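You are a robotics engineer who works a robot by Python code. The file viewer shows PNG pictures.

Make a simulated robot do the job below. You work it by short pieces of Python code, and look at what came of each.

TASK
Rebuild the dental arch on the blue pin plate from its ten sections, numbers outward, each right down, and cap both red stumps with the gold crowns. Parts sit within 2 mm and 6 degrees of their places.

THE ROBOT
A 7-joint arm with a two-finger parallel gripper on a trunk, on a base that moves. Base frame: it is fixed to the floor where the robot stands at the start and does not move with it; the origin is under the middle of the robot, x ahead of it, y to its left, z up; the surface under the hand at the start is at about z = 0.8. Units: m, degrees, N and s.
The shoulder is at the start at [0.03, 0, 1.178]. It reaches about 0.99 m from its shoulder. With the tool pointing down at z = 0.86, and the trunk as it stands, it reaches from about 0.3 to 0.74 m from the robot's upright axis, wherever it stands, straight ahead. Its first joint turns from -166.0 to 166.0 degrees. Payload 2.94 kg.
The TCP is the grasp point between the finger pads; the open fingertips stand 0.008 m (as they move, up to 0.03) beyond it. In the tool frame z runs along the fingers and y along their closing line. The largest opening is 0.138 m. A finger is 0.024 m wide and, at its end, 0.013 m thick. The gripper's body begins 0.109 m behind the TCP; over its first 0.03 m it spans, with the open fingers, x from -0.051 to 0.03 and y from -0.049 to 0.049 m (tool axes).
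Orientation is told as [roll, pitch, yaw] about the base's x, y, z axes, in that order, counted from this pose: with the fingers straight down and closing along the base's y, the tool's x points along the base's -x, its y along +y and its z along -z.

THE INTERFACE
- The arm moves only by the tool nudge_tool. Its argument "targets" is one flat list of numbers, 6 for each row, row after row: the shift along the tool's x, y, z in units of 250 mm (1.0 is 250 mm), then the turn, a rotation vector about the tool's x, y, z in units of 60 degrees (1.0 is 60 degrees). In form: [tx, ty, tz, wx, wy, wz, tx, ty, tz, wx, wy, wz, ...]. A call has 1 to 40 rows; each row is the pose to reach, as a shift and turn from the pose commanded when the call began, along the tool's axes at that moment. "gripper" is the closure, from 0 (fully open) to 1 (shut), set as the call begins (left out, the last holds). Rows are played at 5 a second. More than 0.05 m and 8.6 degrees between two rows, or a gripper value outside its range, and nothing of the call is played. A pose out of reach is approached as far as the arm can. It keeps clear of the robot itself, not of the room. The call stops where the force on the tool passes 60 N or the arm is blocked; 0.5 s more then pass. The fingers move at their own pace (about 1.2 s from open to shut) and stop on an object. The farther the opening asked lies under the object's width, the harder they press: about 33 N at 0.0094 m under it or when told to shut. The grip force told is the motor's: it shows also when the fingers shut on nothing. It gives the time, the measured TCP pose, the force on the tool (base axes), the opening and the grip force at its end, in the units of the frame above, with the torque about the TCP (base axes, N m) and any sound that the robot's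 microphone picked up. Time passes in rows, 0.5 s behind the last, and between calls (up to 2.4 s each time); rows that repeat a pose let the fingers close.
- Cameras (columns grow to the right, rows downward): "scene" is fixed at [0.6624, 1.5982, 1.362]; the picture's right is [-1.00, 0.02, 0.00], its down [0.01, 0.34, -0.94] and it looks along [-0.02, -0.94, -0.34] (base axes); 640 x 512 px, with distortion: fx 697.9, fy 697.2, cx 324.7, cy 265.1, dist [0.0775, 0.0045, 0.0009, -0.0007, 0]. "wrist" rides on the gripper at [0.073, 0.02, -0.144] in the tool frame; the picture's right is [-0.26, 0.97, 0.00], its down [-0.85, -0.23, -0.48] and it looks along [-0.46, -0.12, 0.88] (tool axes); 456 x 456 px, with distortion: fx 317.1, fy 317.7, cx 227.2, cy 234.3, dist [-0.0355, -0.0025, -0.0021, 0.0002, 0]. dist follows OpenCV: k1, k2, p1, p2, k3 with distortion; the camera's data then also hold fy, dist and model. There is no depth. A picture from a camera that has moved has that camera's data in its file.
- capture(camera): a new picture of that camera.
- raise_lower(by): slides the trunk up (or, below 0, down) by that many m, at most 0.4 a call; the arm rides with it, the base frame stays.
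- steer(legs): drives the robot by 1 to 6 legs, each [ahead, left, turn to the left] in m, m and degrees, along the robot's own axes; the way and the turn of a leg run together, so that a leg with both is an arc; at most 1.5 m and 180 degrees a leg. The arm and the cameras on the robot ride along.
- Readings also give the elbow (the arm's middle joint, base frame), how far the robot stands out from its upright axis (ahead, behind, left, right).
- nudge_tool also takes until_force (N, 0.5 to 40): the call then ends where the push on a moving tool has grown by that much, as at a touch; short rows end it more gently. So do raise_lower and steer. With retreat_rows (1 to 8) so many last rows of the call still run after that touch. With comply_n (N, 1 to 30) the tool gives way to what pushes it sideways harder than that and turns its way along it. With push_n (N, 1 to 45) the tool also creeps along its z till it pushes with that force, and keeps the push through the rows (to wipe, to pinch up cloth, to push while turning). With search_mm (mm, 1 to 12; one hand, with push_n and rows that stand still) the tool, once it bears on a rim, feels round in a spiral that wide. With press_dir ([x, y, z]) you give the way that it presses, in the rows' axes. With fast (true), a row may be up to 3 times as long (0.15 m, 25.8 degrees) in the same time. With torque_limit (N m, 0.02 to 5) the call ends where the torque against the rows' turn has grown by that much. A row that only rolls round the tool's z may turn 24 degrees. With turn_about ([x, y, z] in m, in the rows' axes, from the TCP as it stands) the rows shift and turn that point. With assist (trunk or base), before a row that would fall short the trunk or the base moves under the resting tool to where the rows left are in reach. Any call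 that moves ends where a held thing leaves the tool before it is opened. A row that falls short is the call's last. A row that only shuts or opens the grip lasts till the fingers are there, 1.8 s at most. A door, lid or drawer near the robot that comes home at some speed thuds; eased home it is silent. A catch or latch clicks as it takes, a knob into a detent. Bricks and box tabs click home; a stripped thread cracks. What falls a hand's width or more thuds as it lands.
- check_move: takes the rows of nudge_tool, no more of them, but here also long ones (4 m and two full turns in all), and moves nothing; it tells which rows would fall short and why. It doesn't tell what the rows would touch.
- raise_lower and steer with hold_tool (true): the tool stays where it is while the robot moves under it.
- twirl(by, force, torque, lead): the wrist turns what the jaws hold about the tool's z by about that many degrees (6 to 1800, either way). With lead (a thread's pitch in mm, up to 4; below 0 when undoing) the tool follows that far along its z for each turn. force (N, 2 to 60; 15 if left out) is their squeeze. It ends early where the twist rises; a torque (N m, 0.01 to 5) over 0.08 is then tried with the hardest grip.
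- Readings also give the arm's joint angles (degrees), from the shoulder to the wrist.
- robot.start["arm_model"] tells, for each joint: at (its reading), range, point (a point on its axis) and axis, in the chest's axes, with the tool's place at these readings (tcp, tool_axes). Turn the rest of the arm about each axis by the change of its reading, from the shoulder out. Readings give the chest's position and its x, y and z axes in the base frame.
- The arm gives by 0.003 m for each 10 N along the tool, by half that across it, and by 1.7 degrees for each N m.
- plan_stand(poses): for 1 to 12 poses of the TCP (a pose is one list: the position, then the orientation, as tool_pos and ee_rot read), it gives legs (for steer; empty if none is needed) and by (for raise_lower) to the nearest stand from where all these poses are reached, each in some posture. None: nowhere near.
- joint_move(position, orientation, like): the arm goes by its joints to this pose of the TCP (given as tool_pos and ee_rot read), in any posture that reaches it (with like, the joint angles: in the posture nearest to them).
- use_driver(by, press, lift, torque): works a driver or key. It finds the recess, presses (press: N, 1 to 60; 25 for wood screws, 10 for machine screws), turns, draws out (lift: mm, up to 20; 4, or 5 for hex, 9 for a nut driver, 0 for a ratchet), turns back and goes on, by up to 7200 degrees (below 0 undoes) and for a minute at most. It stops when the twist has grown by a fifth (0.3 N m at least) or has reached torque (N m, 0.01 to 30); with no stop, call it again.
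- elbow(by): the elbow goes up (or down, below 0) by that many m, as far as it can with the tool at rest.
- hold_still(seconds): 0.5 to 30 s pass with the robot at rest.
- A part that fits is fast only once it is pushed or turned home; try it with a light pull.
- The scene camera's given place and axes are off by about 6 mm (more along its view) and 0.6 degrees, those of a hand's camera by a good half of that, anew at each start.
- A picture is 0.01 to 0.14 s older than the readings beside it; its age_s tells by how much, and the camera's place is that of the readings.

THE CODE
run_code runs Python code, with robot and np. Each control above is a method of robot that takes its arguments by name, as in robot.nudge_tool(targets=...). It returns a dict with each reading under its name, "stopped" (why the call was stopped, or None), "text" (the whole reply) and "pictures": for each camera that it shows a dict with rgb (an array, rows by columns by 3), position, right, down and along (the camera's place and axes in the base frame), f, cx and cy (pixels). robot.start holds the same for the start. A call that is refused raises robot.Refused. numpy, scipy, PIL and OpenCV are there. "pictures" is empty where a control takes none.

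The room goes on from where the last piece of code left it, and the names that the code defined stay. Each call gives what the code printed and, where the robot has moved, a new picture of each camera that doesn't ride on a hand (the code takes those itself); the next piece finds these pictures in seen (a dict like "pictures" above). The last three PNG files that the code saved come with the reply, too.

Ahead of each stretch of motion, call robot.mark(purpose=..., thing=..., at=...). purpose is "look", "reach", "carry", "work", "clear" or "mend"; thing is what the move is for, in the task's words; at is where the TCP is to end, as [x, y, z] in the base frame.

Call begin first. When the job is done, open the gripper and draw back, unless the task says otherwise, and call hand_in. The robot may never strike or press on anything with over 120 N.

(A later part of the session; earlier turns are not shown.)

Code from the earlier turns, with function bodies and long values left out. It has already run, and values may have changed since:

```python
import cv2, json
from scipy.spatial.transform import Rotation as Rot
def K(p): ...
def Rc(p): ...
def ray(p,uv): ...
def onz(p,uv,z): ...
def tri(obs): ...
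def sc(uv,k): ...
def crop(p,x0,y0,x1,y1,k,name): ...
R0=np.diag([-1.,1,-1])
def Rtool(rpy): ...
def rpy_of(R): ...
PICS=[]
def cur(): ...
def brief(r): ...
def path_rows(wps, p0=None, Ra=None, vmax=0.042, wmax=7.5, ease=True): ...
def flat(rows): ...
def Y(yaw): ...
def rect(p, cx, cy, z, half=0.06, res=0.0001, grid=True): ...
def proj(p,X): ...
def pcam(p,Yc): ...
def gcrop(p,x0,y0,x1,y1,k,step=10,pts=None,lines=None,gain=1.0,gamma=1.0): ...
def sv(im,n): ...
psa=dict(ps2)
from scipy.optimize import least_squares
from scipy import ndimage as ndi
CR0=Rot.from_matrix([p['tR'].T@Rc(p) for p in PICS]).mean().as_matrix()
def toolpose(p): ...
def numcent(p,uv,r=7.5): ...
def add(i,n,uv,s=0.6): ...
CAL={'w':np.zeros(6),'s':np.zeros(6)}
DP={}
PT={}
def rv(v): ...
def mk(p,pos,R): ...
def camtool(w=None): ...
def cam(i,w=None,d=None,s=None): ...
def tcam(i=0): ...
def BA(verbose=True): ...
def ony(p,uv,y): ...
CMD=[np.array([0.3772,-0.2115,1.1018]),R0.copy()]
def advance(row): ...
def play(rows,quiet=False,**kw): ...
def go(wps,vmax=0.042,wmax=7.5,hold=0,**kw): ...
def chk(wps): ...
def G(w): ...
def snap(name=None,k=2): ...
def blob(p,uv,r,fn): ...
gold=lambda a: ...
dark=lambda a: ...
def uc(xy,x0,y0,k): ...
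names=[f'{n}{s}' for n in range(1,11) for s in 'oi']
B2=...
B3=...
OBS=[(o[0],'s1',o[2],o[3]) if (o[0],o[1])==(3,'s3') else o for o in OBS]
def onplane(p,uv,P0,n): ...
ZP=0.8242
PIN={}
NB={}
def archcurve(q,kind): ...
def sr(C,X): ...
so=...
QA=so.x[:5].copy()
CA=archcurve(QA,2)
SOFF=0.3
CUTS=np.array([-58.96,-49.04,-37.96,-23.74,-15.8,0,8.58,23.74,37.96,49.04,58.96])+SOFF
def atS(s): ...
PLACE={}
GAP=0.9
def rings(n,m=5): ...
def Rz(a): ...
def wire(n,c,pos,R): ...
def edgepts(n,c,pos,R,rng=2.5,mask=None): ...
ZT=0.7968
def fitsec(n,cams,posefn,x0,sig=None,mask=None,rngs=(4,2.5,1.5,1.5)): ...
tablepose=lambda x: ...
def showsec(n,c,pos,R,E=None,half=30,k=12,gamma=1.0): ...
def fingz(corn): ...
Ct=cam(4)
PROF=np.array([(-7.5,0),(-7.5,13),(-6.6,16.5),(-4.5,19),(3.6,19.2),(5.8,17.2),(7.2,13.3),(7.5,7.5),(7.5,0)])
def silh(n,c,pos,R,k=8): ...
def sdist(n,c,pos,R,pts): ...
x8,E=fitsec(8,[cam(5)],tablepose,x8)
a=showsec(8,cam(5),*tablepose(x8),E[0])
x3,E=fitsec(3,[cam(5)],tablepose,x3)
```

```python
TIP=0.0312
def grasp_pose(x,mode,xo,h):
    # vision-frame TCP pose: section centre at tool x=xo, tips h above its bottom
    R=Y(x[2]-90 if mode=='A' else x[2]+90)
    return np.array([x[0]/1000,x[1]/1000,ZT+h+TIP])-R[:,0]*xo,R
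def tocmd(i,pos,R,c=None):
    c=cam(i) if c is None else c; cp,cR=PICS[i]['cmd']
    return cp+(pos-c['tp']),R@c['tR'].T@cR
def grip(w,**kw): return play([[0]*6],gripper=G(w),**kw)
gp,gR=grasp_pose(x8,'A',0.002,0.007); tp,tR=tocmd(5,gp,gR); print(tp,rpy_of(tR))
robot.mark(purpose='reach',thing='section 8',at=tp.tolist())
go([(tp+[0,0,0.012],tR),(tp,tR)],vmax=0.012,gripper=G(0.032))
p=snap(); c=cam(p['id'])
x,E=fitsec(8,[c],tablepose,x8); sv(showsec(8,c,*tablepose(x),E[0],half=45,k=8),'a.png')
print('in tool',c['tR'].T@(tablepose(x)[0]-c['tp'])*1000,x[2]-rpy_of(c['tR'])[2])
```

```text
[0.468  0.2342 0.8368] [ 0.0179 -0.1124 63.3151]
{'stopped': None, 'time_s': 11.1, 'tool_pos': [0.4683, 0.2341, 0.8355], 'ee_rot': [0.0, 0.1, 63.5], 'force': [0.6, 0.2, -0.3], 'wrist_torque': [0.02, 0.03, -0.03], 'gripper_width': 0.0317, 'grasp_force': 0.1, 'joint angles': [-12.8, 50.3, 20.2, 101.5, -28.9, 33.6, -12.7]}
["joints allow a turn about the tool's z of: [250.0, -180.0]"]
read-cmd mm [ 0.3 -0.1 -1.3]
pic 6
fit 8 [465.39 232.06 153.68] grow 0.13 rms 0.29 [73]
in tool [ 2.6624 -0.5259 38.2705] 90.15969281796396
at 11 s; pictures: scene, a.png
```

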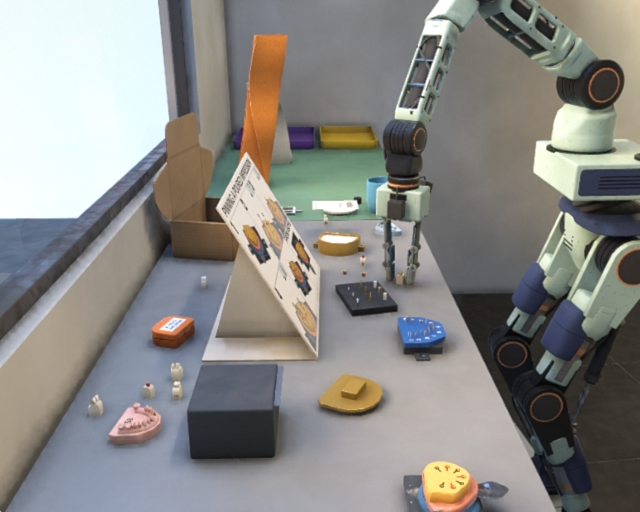

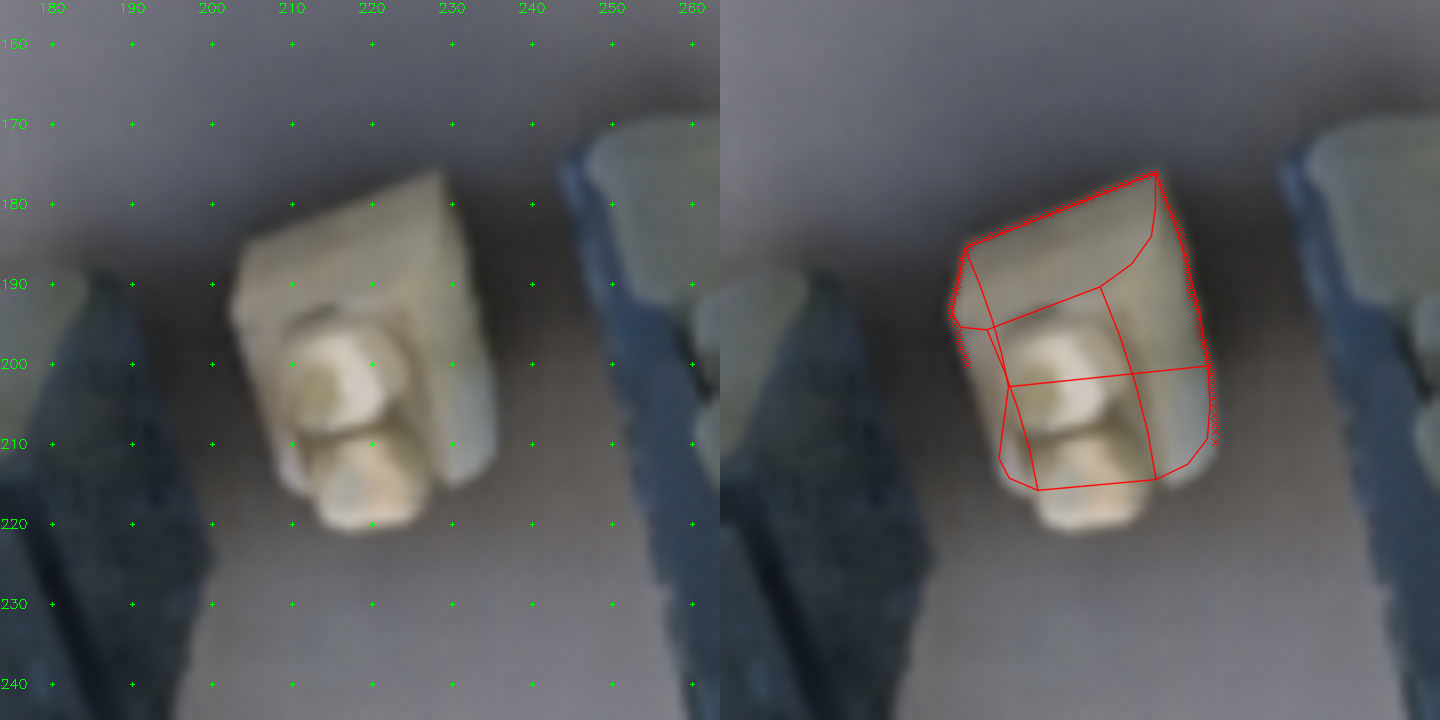

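```python
grip(0.010)
p=snap(); T=tcam(p['id'])
def handpose(mode,z):
    Rb=R0.T@Rz(90 if mode=='A' else -90)
    return lambda x:(np.array([x[0]/1000,x[1]/1000,z]),(rv([0,x[3],0]) if len(x)>3 else np.eye(3))@Rb@Rz(x[2]))
def fingermask(w):
    h=cv2.convexHull(proj(tcam(),[[a,w/2+b,z] for a in(-.012,.012) for b in(0,.013) for z in(TIP,-.03)]).astype(np.float32))
    return lambda q: cv2.pointPolygonTest(h,(float(q[0]),float(q[1])),True)<-1.5
hp=handpose('A',0.0383)
x,E=fitsec(8,[T],hp,[2.6,0,0],mask=fingermask(p['w'])); sv(showsec(8,T,*hp(x),E[0],half=36,k=10),'a.png')
```

```text
{'stopped': None, 'time_s': 11.9, 'tool_pos': [0.4682, 0.234, 0.8358], 'ee_rot': [0.1, -0.2, 63.4], 'force': [-0.1, 0.8, 0.5], 'wrist_torque': [-0.01, 0.03, -0.01], 'gripper_width': 0.0154, 'grasp_force': 18.9, 'joint angles': [-12.3, 50.2, 20.5, 101.8, -28.8, 33.1, -13.0]}
['mean force: [-0.11, 0.08, 0.07]', "joints allow a turn about the tool's z of: [250.0, -180.0]"]
read-cmd mm [ 0.2 -0.2 -1. ]
pic 7
fit 8 [ 2.9  -0.01  0.54] grow -0.02 rms 0.11 [39]
at 12 s; pictures: scene, a.png
```

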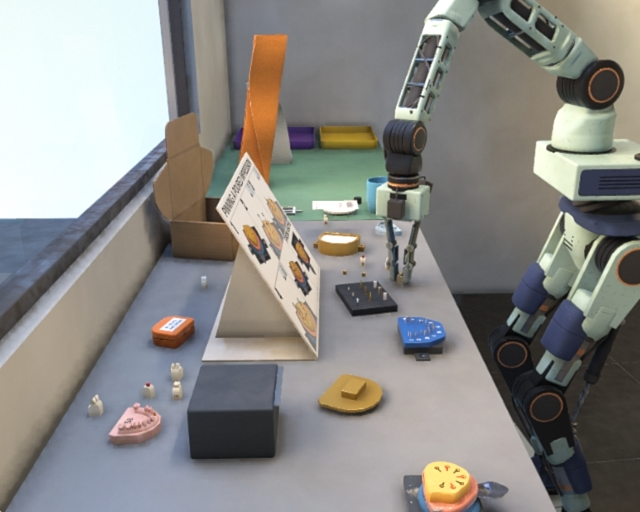

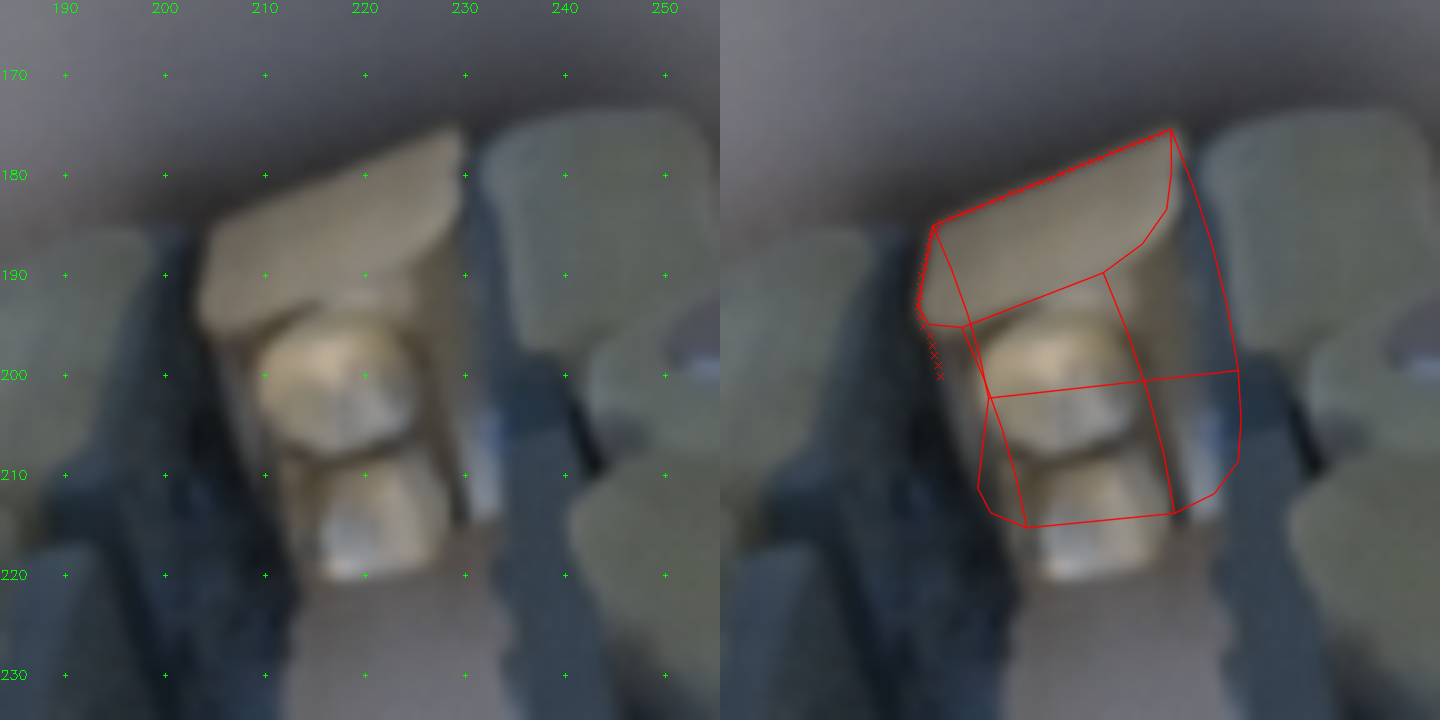

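```python
HELD=(8,)+hp(x)
def place_pose(n,hpos,hR,up):
    P,phi=PLACE[n]; R=Rz(phi)@hR.T; return P+[0,0,up]-R@hpos,R
VOFF=np.array([0,0,0.0016])
def samp(c,X):
    uv=proj(c,X); g=c['rgb'].astype(np.float32); g=0.5*g[...,0]+0.5*g[...,1]
    return ndi.map_coordinates(g,[uv[:,1],uv[:,0]],order=3,mode='nearest')
NREF={n:[o[2] for o in OBS if o[0]==2 and o[1]=='n%d'%n][0] for n in range(1,11)}
def locate(i,verbose=True,thr=0.93):
    global OBS
    DP[i]=np.zeros(6); c2=cam(2); c=cam(i); got=[]
    g=c['rgb'].astype(np.float32); g=ndi.spline_filter(0.5*g[...,0]+0.5*g[...,1])
    for n in range(1,11):
        X0=onz(c2,NREF[n],ZP)[0]
        a,b=np.meshgrid(np.arange(-4.4,4.5,0.4),np.arange(-4.8,4.9,0.4) if n==10 else np.arange(-3.4,3.5,0.4))
        X=X0+np.c_[a.ravel(),b.ravel(),0*a.ravel()]/1000; ref=samp(c2,X); ref=(ref-ref.mean())/ref.std(); uv=proj(c,X)
        if uv.min()<3 or uv.max()>452: continue
        def res(d):
            v=ndi.map_coordinates(g,[uv[:,1]+d[1]-50,uv[:,0]+d[0]-50],order=3,prefilter=False,mode='nearest'); return (v-v.mean())/(v.std()+1e-6)-ref
        d0=min(((dx+50,dy+50) for dx in range(-5,6) for dy in range(-5,6)),key=lambda d:(res(d)**2).sum())
        so=least_squares(res,np.array(d0,float),diff_step=1e-3); ncc=1-np.mean(so.fun**2)/2
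        if ncc>thr: got.append((n,X0,proj(c,X0)[0]+so.x-50,ncc))
    OBS=[o for o in OBS if not(o[0]==i and o[1][0]=='n')]
    for n,X0,u,_ in got: add(i,'n%d'%n,u,0.15)
    if not got: print('no numbers'); return cam(i)
    X=np.array([g_[1] for g_ in got]);U=np.array([g_[2] for g_ in got])
    so=least_squares(lambda d:np.r_[((proj(cam(i,d=d),X)-U)/0.15).ravel(),d/[.8,.8,.6,.12,.12,.12]],np.zeros(6),loss='soft_l1',f_scale=2); DP[i]=so.x
    if verbose: print('numbers',[(g_[0],round(g_[3],3)) for g_ in got],'dp',so.x.round(2),'res px',(so.fun[:-6]*0.15).round(2))
    return cam(i)
pp,pR=place_pose(*HELD,0.014); pp=pp+VOFF
robot.mark(purpose='carry',thing='section 8',at=(pp-[0,0,0.014]).tolist())
s0=CMD[0].copy()
wps=[(s0+[0,0.002,0.03],CMD[1].copy()),([0.46,0.28,0.897],Y(80)),([pp[0],pp[1]-0.035,0.897],Y(148)),(pp,pR)]
chk(wps); go(wps)
p=snap('b.png'); i=p['id']; c=locate(i); T=tcam(i)
x,E=fitsec(8,[T],hp,x,mask=fingermask(p['w'])); sv(showsec(8,T,*hp(x),E[0],half=45,k=8),'a.png')
print(c['tp'],rpy_of(c['tR']),place_pose(8,*hp(x),0.014)[0],rpy_of(place_pose(8,*hp(x),0.014)[1]))
```

```text
15 rows: every row is in reach
{'stopped': None, 'time_s': 15.5, 'tool_pos': [0.4659, 0.4869, 0.878], 'ee_rot': [-0.3, 0.1, 154.0], 'force': [0.1, 0.1, -0.1], 'wrist_torque': [0.05, -0.01, -0.03], 'gripper_width': 0.0154, 'grasp_force': 19.3, 'joint angles': [-29.7, 70.0, 41.0, 58.4, -43.0, 64.5, -86.2]}
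["joints allow a turn about the tool's z of: [290.0, -90.0]"]
read-cmd mm [-0.3  0.2 -0.1]
pic 8
numbers [(1, np.float64(0.991)), (2, np.float64(0.991)), (9, np.float64(0.992)), (10, np.float64(0.986))] dp [ 1.93  0.15 -0.63 -0.02 -0.02  0.03] res px [ 0.08 -0.01 -0.04 -0.02 -0.01 -0.   -0.05 -0.  ]
fit 8 [ 3.02 -0.06 -0.35] grow 0.07 rms 0.14 [48]
[0.4665 0.4869 0.8783] [ -0.3593  -0.0487 154.077 ] [0.466  0.4867 0.8765] [  0.       0.     154.8463]
at 16 s; pictures: scene, b.png, a.png
```

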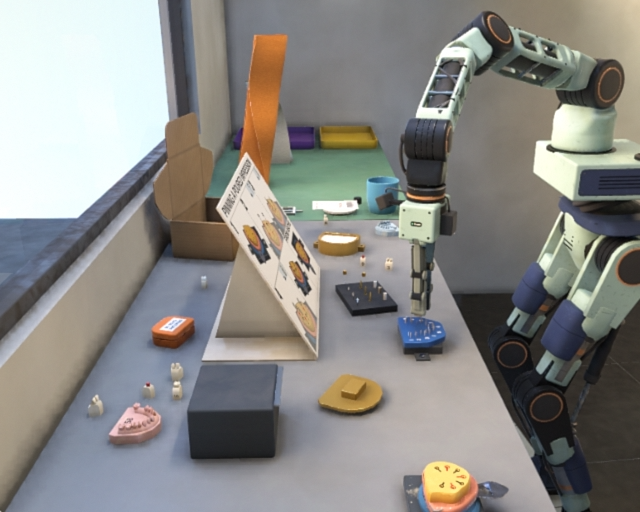

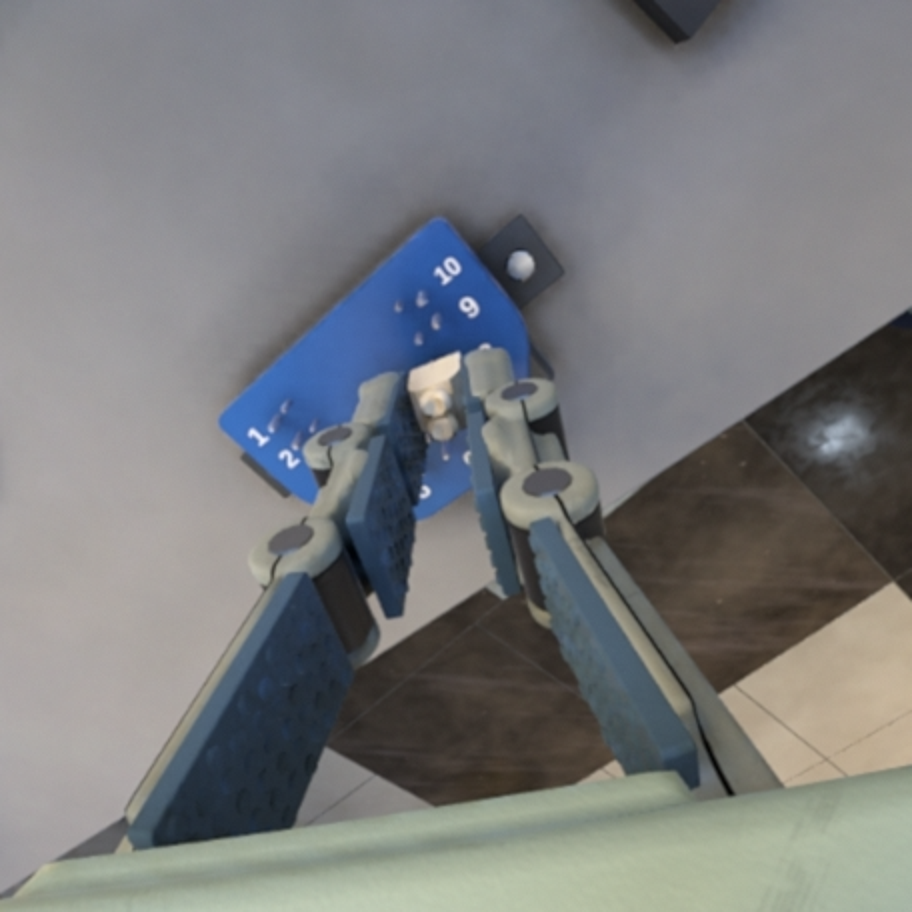

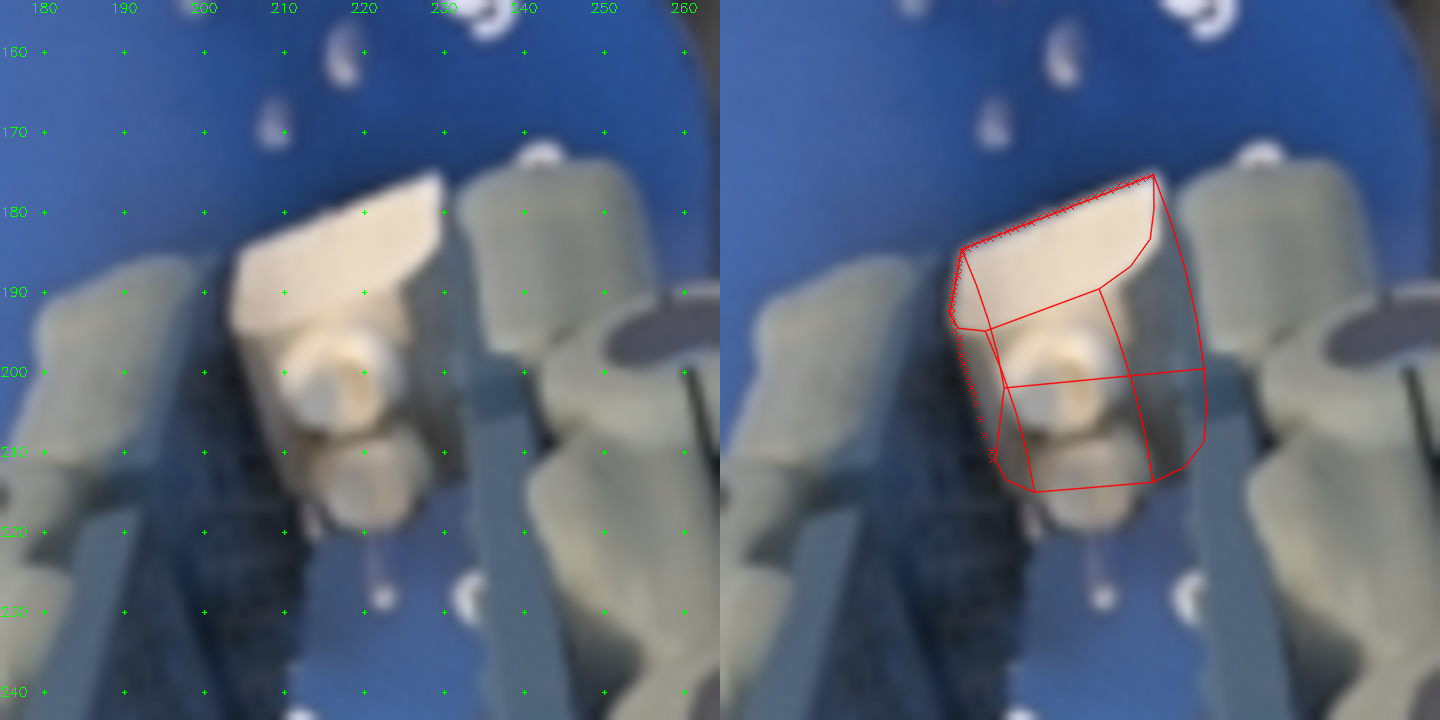

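```python
for p in PICS:
    t,R=toolpose(p); print(p['id'],'cam-read',((t-p['tp'])*1000).round(1),'read-cmd',((p['tp']-p['cmd'][0])*1000).round(1) if 'cmd' in p else None,(rpy_of(R)-rpy_of(p['cmd'][1])).round(2) if 'cmd' in p else None)
import copy
SAVE=copy.deepcopy((CAL,DP,PT))
add(8,'t7o',uc((383,597),174,153,8) if False else (222.4,228.2),0.4)
add(8,'t9o',(217.8,162.6),0.5);add(8,'t9i',(208.8,170.5),0.5)
BA(); print(PT['n8'],PT['cA'])
CAL,DP,PT=copy.deepcopy(SAVE)
toolpose_cam=toolpose
def toolpose(p):
    return p['tp'],Rc(p)@CR0.T
BA(); print(PT['n8'],PT['cA'])
```

```text
0 cam-read [ 0.1  0.7 -1.4] read-cmd None None
1 cam-read [-0.5 -0.9  1.1] read-cmd None None
2 cam-read [0.4 0.2 0.3] read-cmd None None
3 cam-read [ 1.2  0.6 -1.7] read-cmd [-1.2  0.  -0.5] [ 0.27 -0.06  0.08]
4 cam-read [ 1.5  0.6 -1.9] read-cmd [-0.4 -0.2 -0.2] [0.1  0.01 0.23]
5 cam-read [-0.9  0.2 -1.4] read-cmd [-0.2 -0.5 -0.1] [ 0.02  0.08 -0.08]
6 cam-read [-2.2  0.7 -0.4] read-cmd [ 0.3 -0.1 -1.3] [-0.07  0.31  0.2 ]
7 cam-read [ 0.3  0.2 -0.9] read-cmd [ 0.2 -0.2 -1. ] [ 0.1  -0.21  0.2 ]
8 cam-read [-1.3 -0.2  0.9] read-cmd [-0.3  0.2 -0.1] [-0.37 -0.07  0.09]
cost 176.58252958373328 105 w [-6.01  1.59  8.03  0.22 -0.17 -0.3 ] sd [0.51 0.51 0.61 0.12 0.14 0.1 ] s [ 0.55  0.04 -8.47  0.9  -0.25 -0.23]
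0 [ 0.05 -0.05  0.06 -0.01 -0.04 -0.03]
1 [ 0.13  0.13 -0.02  0.07 -0.01  0.02]
2 [-0.54 -0.1  -0.1   0.    0.02 -0.07]
3 [-0.03 -0.03  0.66 -0.08 -0.01 -0.04]
4 [-0.77  0.15  0.07  0.06  0.03 -0.06]
5 [ 0.31  0.04 -0.18 -0.   -0.    0.06]
8 [ 0.78 -0.15 -0.31  0.04 -0.05  0.1 ]
out 3 t7o [13.97  1.13]
out 8 t7o [11.12 -2.58]
fing [[1.5, 1.3], [1.7, 1.5], [-1.0, 1.2], [-0.8, 0.8]]
[0.4621 0.4727 0.8241] [0.4761 0.158  0.7973]
cost 166.48617907128113 105 w [-6.7   2.59  8.92  0.45 -0.21 -0.23] sd [0.48 0.51 0.54 0.13 0.15 0.1 ] s [-1.05  0.67 -8.38  0.88 -0.33 -0.17]
0 [ 0.03  0.02  0.06  0.02 -0.03 -0.  ]
1 [ 0.24  0.04  0.13  0.05 -0.08 -0.02]
2 [-0.46 -0.05  0.17  0.02 -0.01 -0.07]
3 [ 0.45  0.17  0.24 -0.1   0.01 -0.04]
4 [-0.04  0.21 -0.19  0.04  0.04 -0.05]
5 [-0.43 -0.39 -0.32 -0.08  0.04  0.08]
8 [ 0.16 -0.04 -0.07  0.06 -0.03  0.09]
out 3 t7o [14.16  1.16]
out 8 t7o [11.01 -2.11]
fing [[-0.1, 0.8], [0.3, 1.1], [-1.1, 0.2], [-0.8, 0.3]]
[0.4623 0.4729 0.8243] [0.4761 0.158  0.7984]
at 16 s; pictures: none, as the robot has not moved
```

```python
print(proj(cam(8),PT['t6o']))
OBS=[(8,'t6o',o[2],o[3]) if (o[0],o[1])==(8,'t7o') else o for o in OBS]
def toolpose(p):
    t=p['tp']; R=Rc(p)@CR0.T
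    if 'cmd' in p and not p.get('loaded') and np.linalg.norm(t-p['cmd'][0])<0.002:
        t=0.55*t+0.45*(p['cmd'][0]-[0,0,0.0004]); R=Rot.from_matrix([R,p['cmd'][1]]).mean([0.6,0.4]).as_matrix()
    return t,R
BA()
ZP=np.mean([PT['n%d'%n][2] for n in range(1,11)])
for i in (3,4,8): locate(i)
BA()
def remap():
    global ZP,QA,CA,CUTS,SOFF
    ZP=np.mean([PT['n%d'%n][2] for n in range(1,11)])
    print('z numbers',np.array([PT['n%d'%n][2] for n in range(1,11)])*1000)
    for k,n in enumerate(names):
        h=0.0093 if n[-1]=='o' else 0.0072
        e=[onz(cam(o[0]),o[2],ZP+h)[0] for o in OBS if o[1]=='t'+n]+[onz(cam(2),uc(B2[k],185,135,10),ZP)[0]]
        if k<len(B3): e+=[onz(cam(3),uc(B3[k],305,145,10),ZP)[0]]
        PIN[n]=np.mean(e,0)[:2]*1000
    for n in NB: NB[n]=onz(cam(2),NBUV[n],ZP)[0,:2]*1000
    def f(x):
        C=archcurve(x[:5],2)
        return [sr(C,PIN[n])[1]-(x[5] if n[-1]=='o' else -x[5]) for n in names]+[sr(C,NB[n])[1]-x[6] for n in NB]
    so=least_squares(f,list(QA)+[3.6,13.9],diff_step=1e-4); QA=so.x[:5].copy(); CA=archcurve(QA,2); print('arch',so.x,np.sqrt(np.mean(so.fun**2)))
    C0=np.array([-58.96,-49.04,-37.96,-23.74,-15.8,0,8.58,23.74,37.96,49.04,58.96]); m=(C0[1:]+C0[:-1])/2
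    s=np.array([sr(CA,NB[n])[0] for n in range(1,11)]); k,SOFF=np.polyfit(m,s,1); CUTS=k*C0+SOFF; print(k,SOFF,(s-k*m-SOFF).round(2))
    for n in range(1,11):
        P,T,N=atS((CUTS[n-1]+CUTS[n])/2); PLACE[n]=(np.r_[P/1000,ZP],np.degrees(np.arctan2(N[1],N[0]))%360)
# number boxes back to pixels with the earlier calibration
_p=PICS[2]; _t,_R=toolpose_cam(_p); _d=SAVE[1][2]; _t=_t+_d[:3]/1000; _R=rv(_d[3:])@_R; _ct,_cR=camtool(SAVE[0]['w']); _c=mk(_p,_t+_R@_ct,_R@_cR)
NBUV={n:proj(_c,np.r_[NB[n]/1000,0.8242])[0] for n in NB}
remap(); print(PT['cA'],PT['cB'],PT['cor'],PT['c1'],PT['c2'])
fingz([(1,-1,(176.5,190.7)),(-1,-1,(189.6,227.5)),(1,1,(255.6,170.3))])
x,E=fitsec(3,[cam(4),cam(5)],lambda x:(np.array([x[0],x[1],x[3]])/1000,Rz(x[2])),[481,148.5,72,798])
x,E=fitsec(8,[cam(5),cam(6)],lambda x:(np.array([x[0],x[1],x[3]])/1000,Rz(x[2])),[466,232,153,798])
print(cam(6)['tp'],cam(7)['tp'],cam(8)['tp'])
```

```text
[[222.1599 228.9264]]
cost 32.06197119051201 105 w [-6.92  1.59  8.89  0.22 -0.16 -0.31] sd [0.47 0.47 0.52 0.12 0.14 0.09] s [-0.41 -0.88 -8.48  0.91 -0.28 -0.18]
0 [ 0.04  0.    0.04  0.01 -0.03 -0.  ]
1 [ 0.26 -0.02  0.14  0.03 -0.09 -0.04]
2 [-0.23 -0.12  0.12  0.01  0.   -0.02]
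3 [ 0.18  0.04  0.07 -0.06 -0.   -0.  ]
4 [-0.08  0.3  -0.14  0.07  0.02  0.01]
5 [-0.32 -0.36 -0.42 -0.13  0.03  0.02]
8 [ 0.13  0.15  0.16  0.03 -0.01  0.01]
fing [[0.1, 0.6], [0.4, 1.1], [-0.4, -0.1], [-0.3, -0.0]]
numbers [(1, np.float64(0.984)), (2, np.float64(0.981)), (3, np.float64(0.991)), (4, np.float64(0.994)), (5, np.float64(0.988)), (6, np.float64(0.992)), (7, np.float64(0.996))] dp [ 0.23 -0.09 -0.1   0.01 -0.02  0.05] res px [ 0.03 -0.03  0.04 -0.02  0.05 -0.05 -0.04  0.12 -0.08  0.03  0.01 -0.    0.   -0.04]
numbers [(9, np.float64(0.952)), (10, np.float64(0.941))] dp [-0.08  0.34  0.14  0.03  0.    0.01] res px [-0.01  0.05  0.02 -0.05]
numbers [(1, np.float64(0.991)), (2, np.float64(0.991)), (9, np.float64(0.992)), (10, np.float64(0.986))] dp [ 0.08  0.12  0.32  0.03 -0.    0.09] res px [ 0.06  0.04 -0.04  0.03  0.02 -0.   -0.03 -0.05]
cost 32.17578459521498 103 w [-6.95  1.65  8.86  0.23 -0.14 -0.3 ] sd [0.47 0.47 0.52 0.12 0.14 0.09] s [-0.42 -0.76 -8.45  0.91 -0.3  -0.19]
0 [ 0.04  0.01  0.04  0.01 -0.03 -0.  ]
1 [ 0.27 -0.02  0.15  0.03 -0.1  -0.04]
2 [-0.23 -0.12  0.12  0.01  0.   -0.02]
3 [ 0.19  0.04  0.04 -0.07  0.   -0.01]
4 [-0.08  0.29 -0.13  0.07  0.03  0.01]
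5 [-0.33 -0.35 -0.43 -0.14  0.03  0.02]
8 [ 0.13  0.13  0.18  0.03 -0.01  0.02]
fing [[0.1, 0.6], [0.4, 1.1], [-0.5, -0.1], [-0.3, -0.0]]
z numbers [824.5562 824.5886 824.7195 824.824  824.9541 824.9598 825.1236 824.6928 824.6363 824.7001]
arch [450.0703 508.2955  -1.3473  28.0555  46.1341   3.6288  13.8143] 0.1308726086880678
0.9957770273045528 0.35035134254246464 [ 0.1   0.04 -0.09 -0.02 -0.03 -0.06  0.04 -0.1   0.03  0.09]
[0.4765 0.1582 0.7978] [0.4733 0.1433 0.798 ] [ 0.3657 -0.2312  0.7963] [0.5809 0.1743 0.8026] [0.541  0.1879 0.8026]
width,z,dx,dy [45.3479 30.2676 -0.0005 -0.0665] [-0.13 -0.05  0.16  0.07  0.01 -0.04 -0.01 -0.07]
fit 3 [480.78 149.44  72.23 799.85] grow 0.12 rms 0.41 [54, 84]
fit 8 [465.98 230.7  153.91 801.62] grow -0.16 rms 0.59 [79, 80]
[0.4682 0.2341 0.8359] [0.4681 0.2341 0.8361] [0.4662 0.487  0.878 ]
at 16 s; pictures: none, as the robot has not moved
```

```python
ZT=0.799; TIP=0.031
hp=handpose('A',0.836-ZT); xh,E=fitsec(8,[tcam(8)],hp,[3.4,0,0],mask=fingermask(0.0154))
def secerr(n,c,hpos,hR):
    P,phi=PLACE[n]; e=Rz(phi).T@(c['tp']+c['tR']@hpos-P)*1000; a=Rot.from_matrix(Rz(phi).T@c['tR']@hR).as_rotvec(degrees=True)
    print('section off (out,along,up) mm',e.round(2),'deg',a.round(2)); return e,a
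def lower(tp,tR,first,depth,step=0.0015,force=6):
    rows=path_rows([(tp+[0,0,first],tR)],CMD[0],CMD[1],vmax=0.004,wmax=2)
    for z in np.linspace(first,-depth,int(np.ceil((first+depth)/step))+1)[1:]:
        rows.append(path_rows([(tp+[0,0,z],tR)],CMD[0],CMD[1])[-1])
    r=play(rows,until_force=force)
    if r['stopped']: CMD[1]=tR.copy()
    print('above seat mm',round((r['tool_pos'][2]-tp[2])*1000,1)); return r
secerr(8,cam(8),*hp(xh))
tp,tR=tocmd(8,*place_pose(8,*hp(xh),0)); print(tp,rpy_of(tR))
r=lower(tp,tR,0.012,0.002)
p=snap(); p['loaded']=True; i=p['id']; c=locate(i); T=tcam(i)
x,E=fitsec(8,[T],hp,xh,mask=fingermask(p['w'])); sv(showsec(8,T,*hp(x),E[0],half=45,k=8),'a.png'); secerr(8,c,*hp(x))
```

```text
fit 8 [3.44 0.33 0.62] grow -0.08 rms 0.12 [40]
section off (out,along,up) mm [-0.4   0.71 16.26] deg [-0.04  0.26  0.1 ]
[0.4654 0.4868 0.8618] [  0.2556   0.0467 153.8629]
{'stopped': None, 'time_s': 18.3, 'tool_pos': [0.4643, 0.4874, 0.8616], 'ee_rot': [0.2, 0.2, 154.0], 'force': [0.0, -1.9, 5.0], 'wrist_torque': [-0.05, 0.04, 0.03], 'gripper_width': 0.0154, 'grasp_force': 18.9, 'joint angles': [-29.6, 72.4, 42.4, 57.4, -45.6, 64.7, -85.3]}
["joints allow a turn about the tool's z of: [290.0, -90.0]"]
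read-cmd mm [-1.1  0.6  1.8]
above seat mm -0.2
pic 9
numbers [(1, np.float64(0.991)), (2, np.float64(0.991)), (9, np.float64(0.984)), (10, np.float64(0.969))] dp [ 1.08 -0.87 -0.19 -0.03 -0.   -0.05] res px [ 0.05 -0.02 -0.06 -0.01  0.04  0.05 -0.03 -0.05]
fit 8 [3.35 0.39 0.47] grow 0.02 rms 0.11 [39]
section off (out,along,up) mm [ 0.64  0.26 -0.36] deg [ 0.2  -0.15 -0.  ]
at 18 s; pictures: scene, a.png
```

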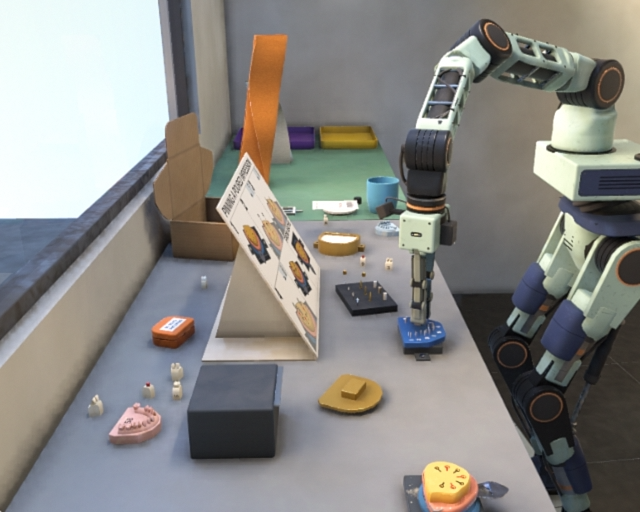

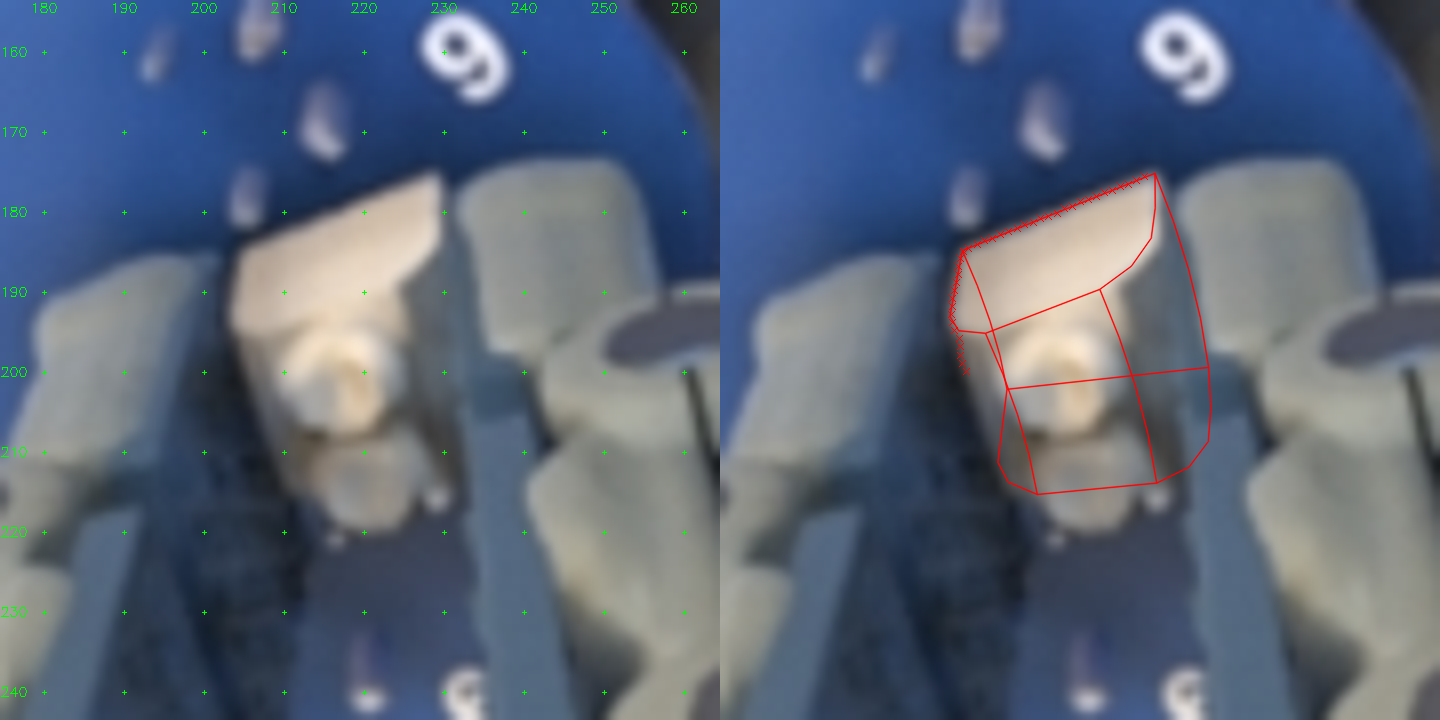

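```python
robot.mark(purpose='work',thing='section 8',at=tp.tolist())
r=go([(CMD[0]+[0,-0.0002,-0.002],CMD[1].copy())],hold=2)
p=snap(); p['loaded']=True; i=p['id']; c=locate(i); T=tcam(i)
x,E=fitsec(8,[T],hp,xh,mask=fingermask(p['w'])); secerr(8,c,*hp(x))
sc8=robot.capture(camera='scene')['pictures']['scene']; S=cam('s'); S['rgb']=sc8['rgb']
sv(showsec(8,S,PLACE[8][0],Rz(PLACE[8][1]),half=24,k=15),'a.png')
```

```text
{'stopped': None, 'time_s': 19.2, 'tool_pos': [0.4643, 0.4875, 0.8615], 'ee_rot': [0.1, 0.2, 154.0], 'force': [0.3, -0.4, 7.6], 'wrist_torque': [-0.07, -0.01, 0.0], 'gripper_width': 0.0154, 'grasp_force': 19.1, 'joint angles': [-29.7, 72.4, 42.3, 57.4, -45.6, 64.7, -85.3]}
['mean force: [-0.17, -0.97, 7.55]', "joints allow a turn about the tool's z of: [290.0, -90.0]"]
read-cmd mm [-1.1  0.9  3.7]
pic 10
numbers [(1, np.float64(0.993)), (2, np.float64(0.989)), (9, np.float64(0.984)), (10, np.float64(0.97))] dp [ 1.09 -0.96 -0.14 -0.03 -0.01 -0.05] res px [ 0.04 -0.01 -0.06 -0.02  0.04  0.06 -0.02 -0.06]
fit 8 [3.29 0.38 0.32] grow 0.03 rms 0.11 [38]
section off (out,along,up) mm [ 0.58  0.23 -0.4 ] deg [ 0.22 -0.09 -0.18]
at 19 s; pictures: scene, a.png
```

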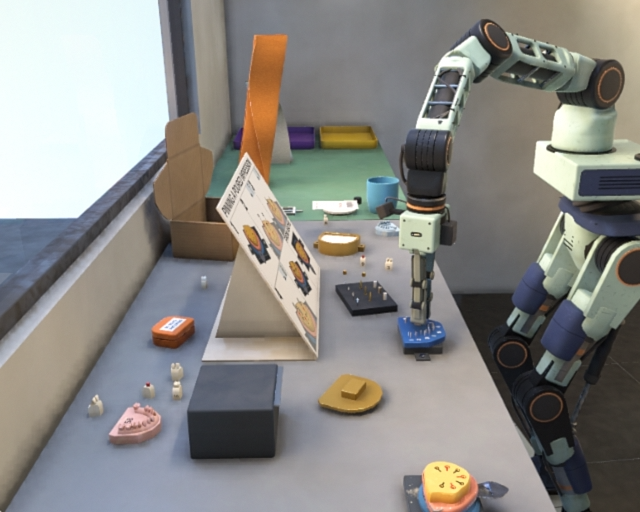

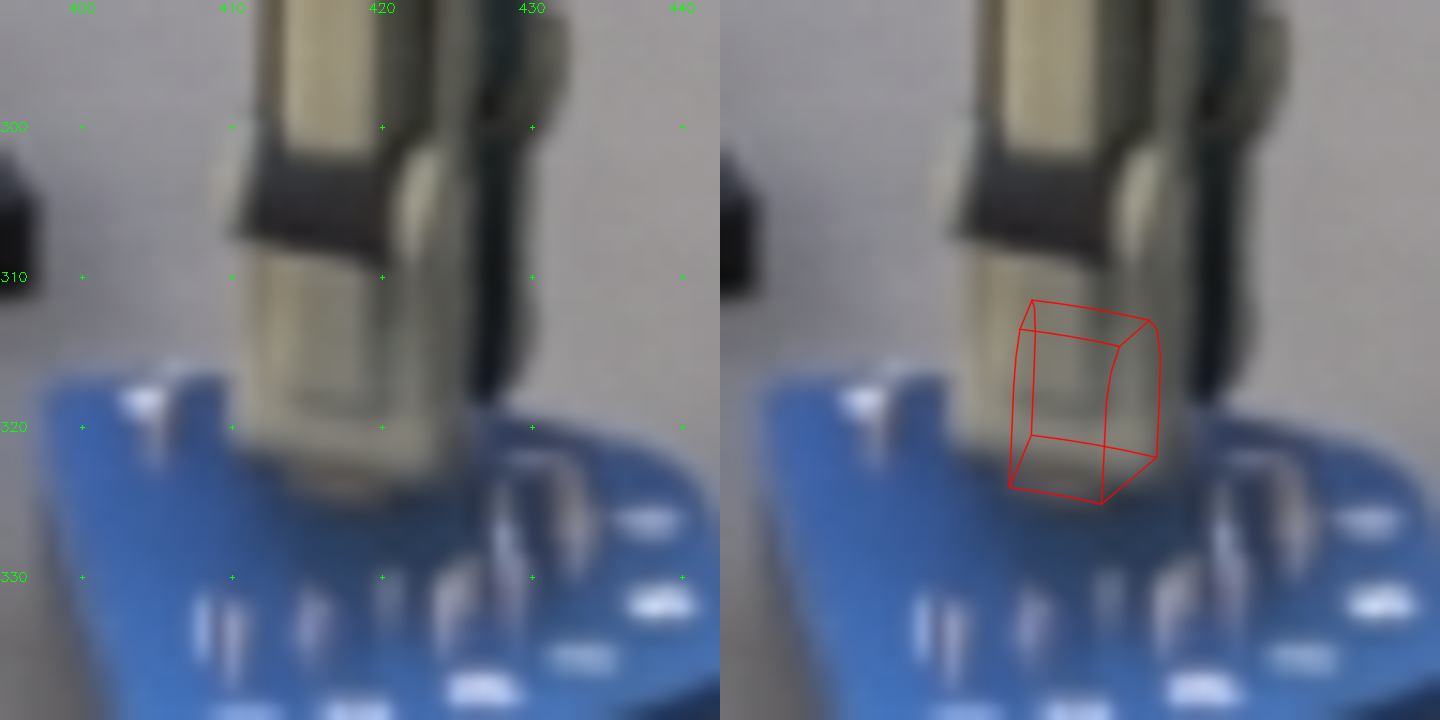

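```python
robot.mark(purpose='work',thing='section 8',at=[CMD[0][0],CMD[0][1],0.863])
r=go([([CMD[0][0],CMD[0][1],0.863],CMD[1].copy())],hold=2)
p=snap(); p['loaded']=True; i=p['id']; c=locate(i); T=tcam(i)
x,E=fitsec(8,[T],hp,xh,mask=fingermask(p['w'])); secerr(8,c,*hp(x))
```

```text
{'stopped': None, 'time_s': 20.1, 'tool_pos': [0.4645, 0.4878, 0.8635], 'ee_rot': [0.2, 0.2, 154.0], 'force': [0.8, -0.4, -0.4], 'wrist_torque': [0.02, 0.0, 0.02], 'gripper_width': 0.0154, 'grasp_force': 19.3, 'joint angles': [-29.6, 72.2, 42.3, 57.6, -45.5, 64.7, -85.3]}
['mean force: [0.81, -0.02, -0.06]', "joints allow a turn about the tool's z of: [290.0, -90.0]"]
read-cmd mm [-0.9  1.2  0.5]
pic 11
numbers [(1, np.float64(0.993)), (2, np.float64(0.991)), (9, np.float64(0.985)), (10, np.float64(0.972))] dp [ 0.95 -1.3  -1.28 -0.07  0.01 -0.05] res px [ 0.04 -0.07 -0.01 -0.01  0.01  0.06 -0.03 -0.02]
fit 8 [3.33 0.38 0.33] grow 0.04 rms 0.11 [39]
section off (out,along,up) mm [0.64 0.26 0.45] deg [ 0.11 -0.17 -0.16]
at 20 s; pictures: scene
```

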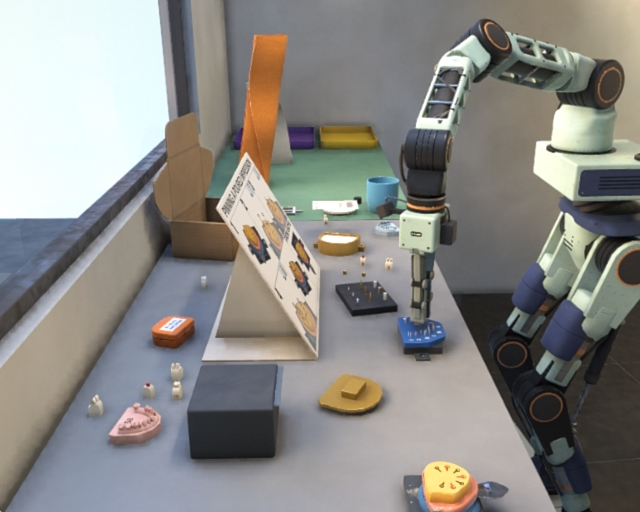

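```python
robot.mark(purpose='work',thing='section 8',at=tp.tolist())
keep=CMD[0].copy()
r=go([(np.r_[keep[:2],0.8615-0.007],CMD[1].copy())],vmax=0.003,hold=2)
p=snap(); p['loaded']=True; i=p['id']; c=locate(i); T=tcam(i)
x,E=fitsec(8,[T],hp,xh,mask=fingermask(p['w'])); secerr(8,c,*hp(x))
```

```text
{'stopped': None, 'time_s': 21.6, 'tool_pos': [0.4657, 0.486, 0.8613], 'ee_rot': [0.0, 0.3, 153.9], 'force': [-1.0, -2.6, 12.6], 'wrist_torque': [-0.07, 0.0, 0.02], 'gripper_width': 0.0154, 'grasp_force': 19.3, 'joint angles': [-29.7, 72.4, 42.2, 57.3, -45.5, 64.5, -85.3]}
['mean force: [-1.04, -2.1, 12.29]', "joints allow a turn about the tool's z of: [290.0, -90.0]"]
read-cmd mm [ 0.3 -0.6  6.8]
pic 12
numbers [(1, np.float64(0.993)), (2, np.float64(0.988)), (9, np.float64(0.984)), (10, np.float64(0.969))] dp [-0.31  0.5  -0.03 -0.01  0.01  0.02] res px [ 0.03 -0.   -0.01 -0.    0.03  0.06 -0.06 -0.04]
fit 8 [3.24 0.42 0.67] grow 0.04 rms 0.12 [38]
section off (out,along,up) mm [ 0.61  0.19 -0.49] deg [ 0.22 -0.01  0.1 ]
at 22 s; pictures: scene
```

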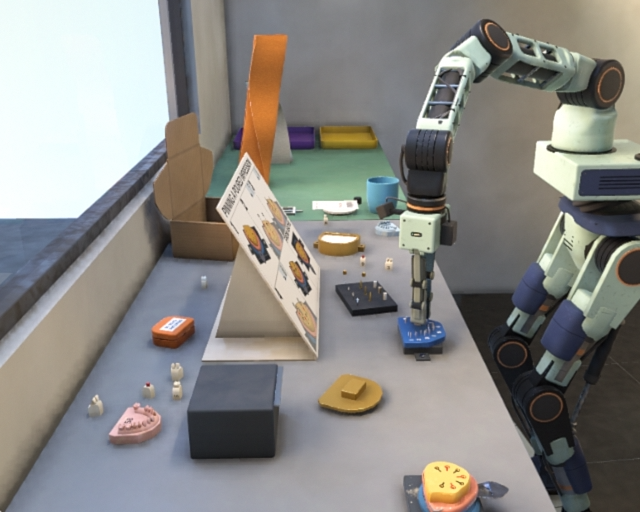

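```python
ZT=ZP-0.0256
xb,E=fitsec(9,[cam(1)],tablepose,[537.5,122,80])
sv(np.hstack([gcrop(cam(4),0,230,40,275,14,lines=wire(9,cam(4),*tablepose(xb))[:0]),gcrop(cam(5),0,95,40,140,14,lines=wire(9,cam(5),*tablepose(xb)))]),'a.png')
def face(c,x,sign=1):
    pos,R=tablepose(x); a,z=np.meshgrid(np.arange(-8,8,0.05),np.arange(20,-1,-0.05))
    uv=proj(c,(np.c_[np.full(a.size,7.5*sign),sign*a.ravel(),z.ravel()]/1000)@R.T+pos).reshape(*a.shape,2).astype(np.float32)
    return cv2.remap(c['rgb'],uv[...,0],uv[...,1],cv2.INTER_CUBIC)
print(tri([(cam(4),(18,246)),(cam(5),(30,120.5))]))
S=cam('s'); S['rgb']=psa['rgb']
sv(np.hstack([face(cam(4),xb),face(cam(5),xb),face(S,xb)]),'b.png')
sv(showsec(9,cam(1),*tablepose(xb),E[0],half=20,k=16),'c.png')
```

```text
fit 9 [539.91 122.25 113.3 ] grow -0.76 rms 0.41 [28]
(array([0.5348, 0.1302, 0.7963]), [array([0.1, 0.1]), array([-0. , -0.2])])
at 22 s; pictures: a.png, b.png, c.png
```

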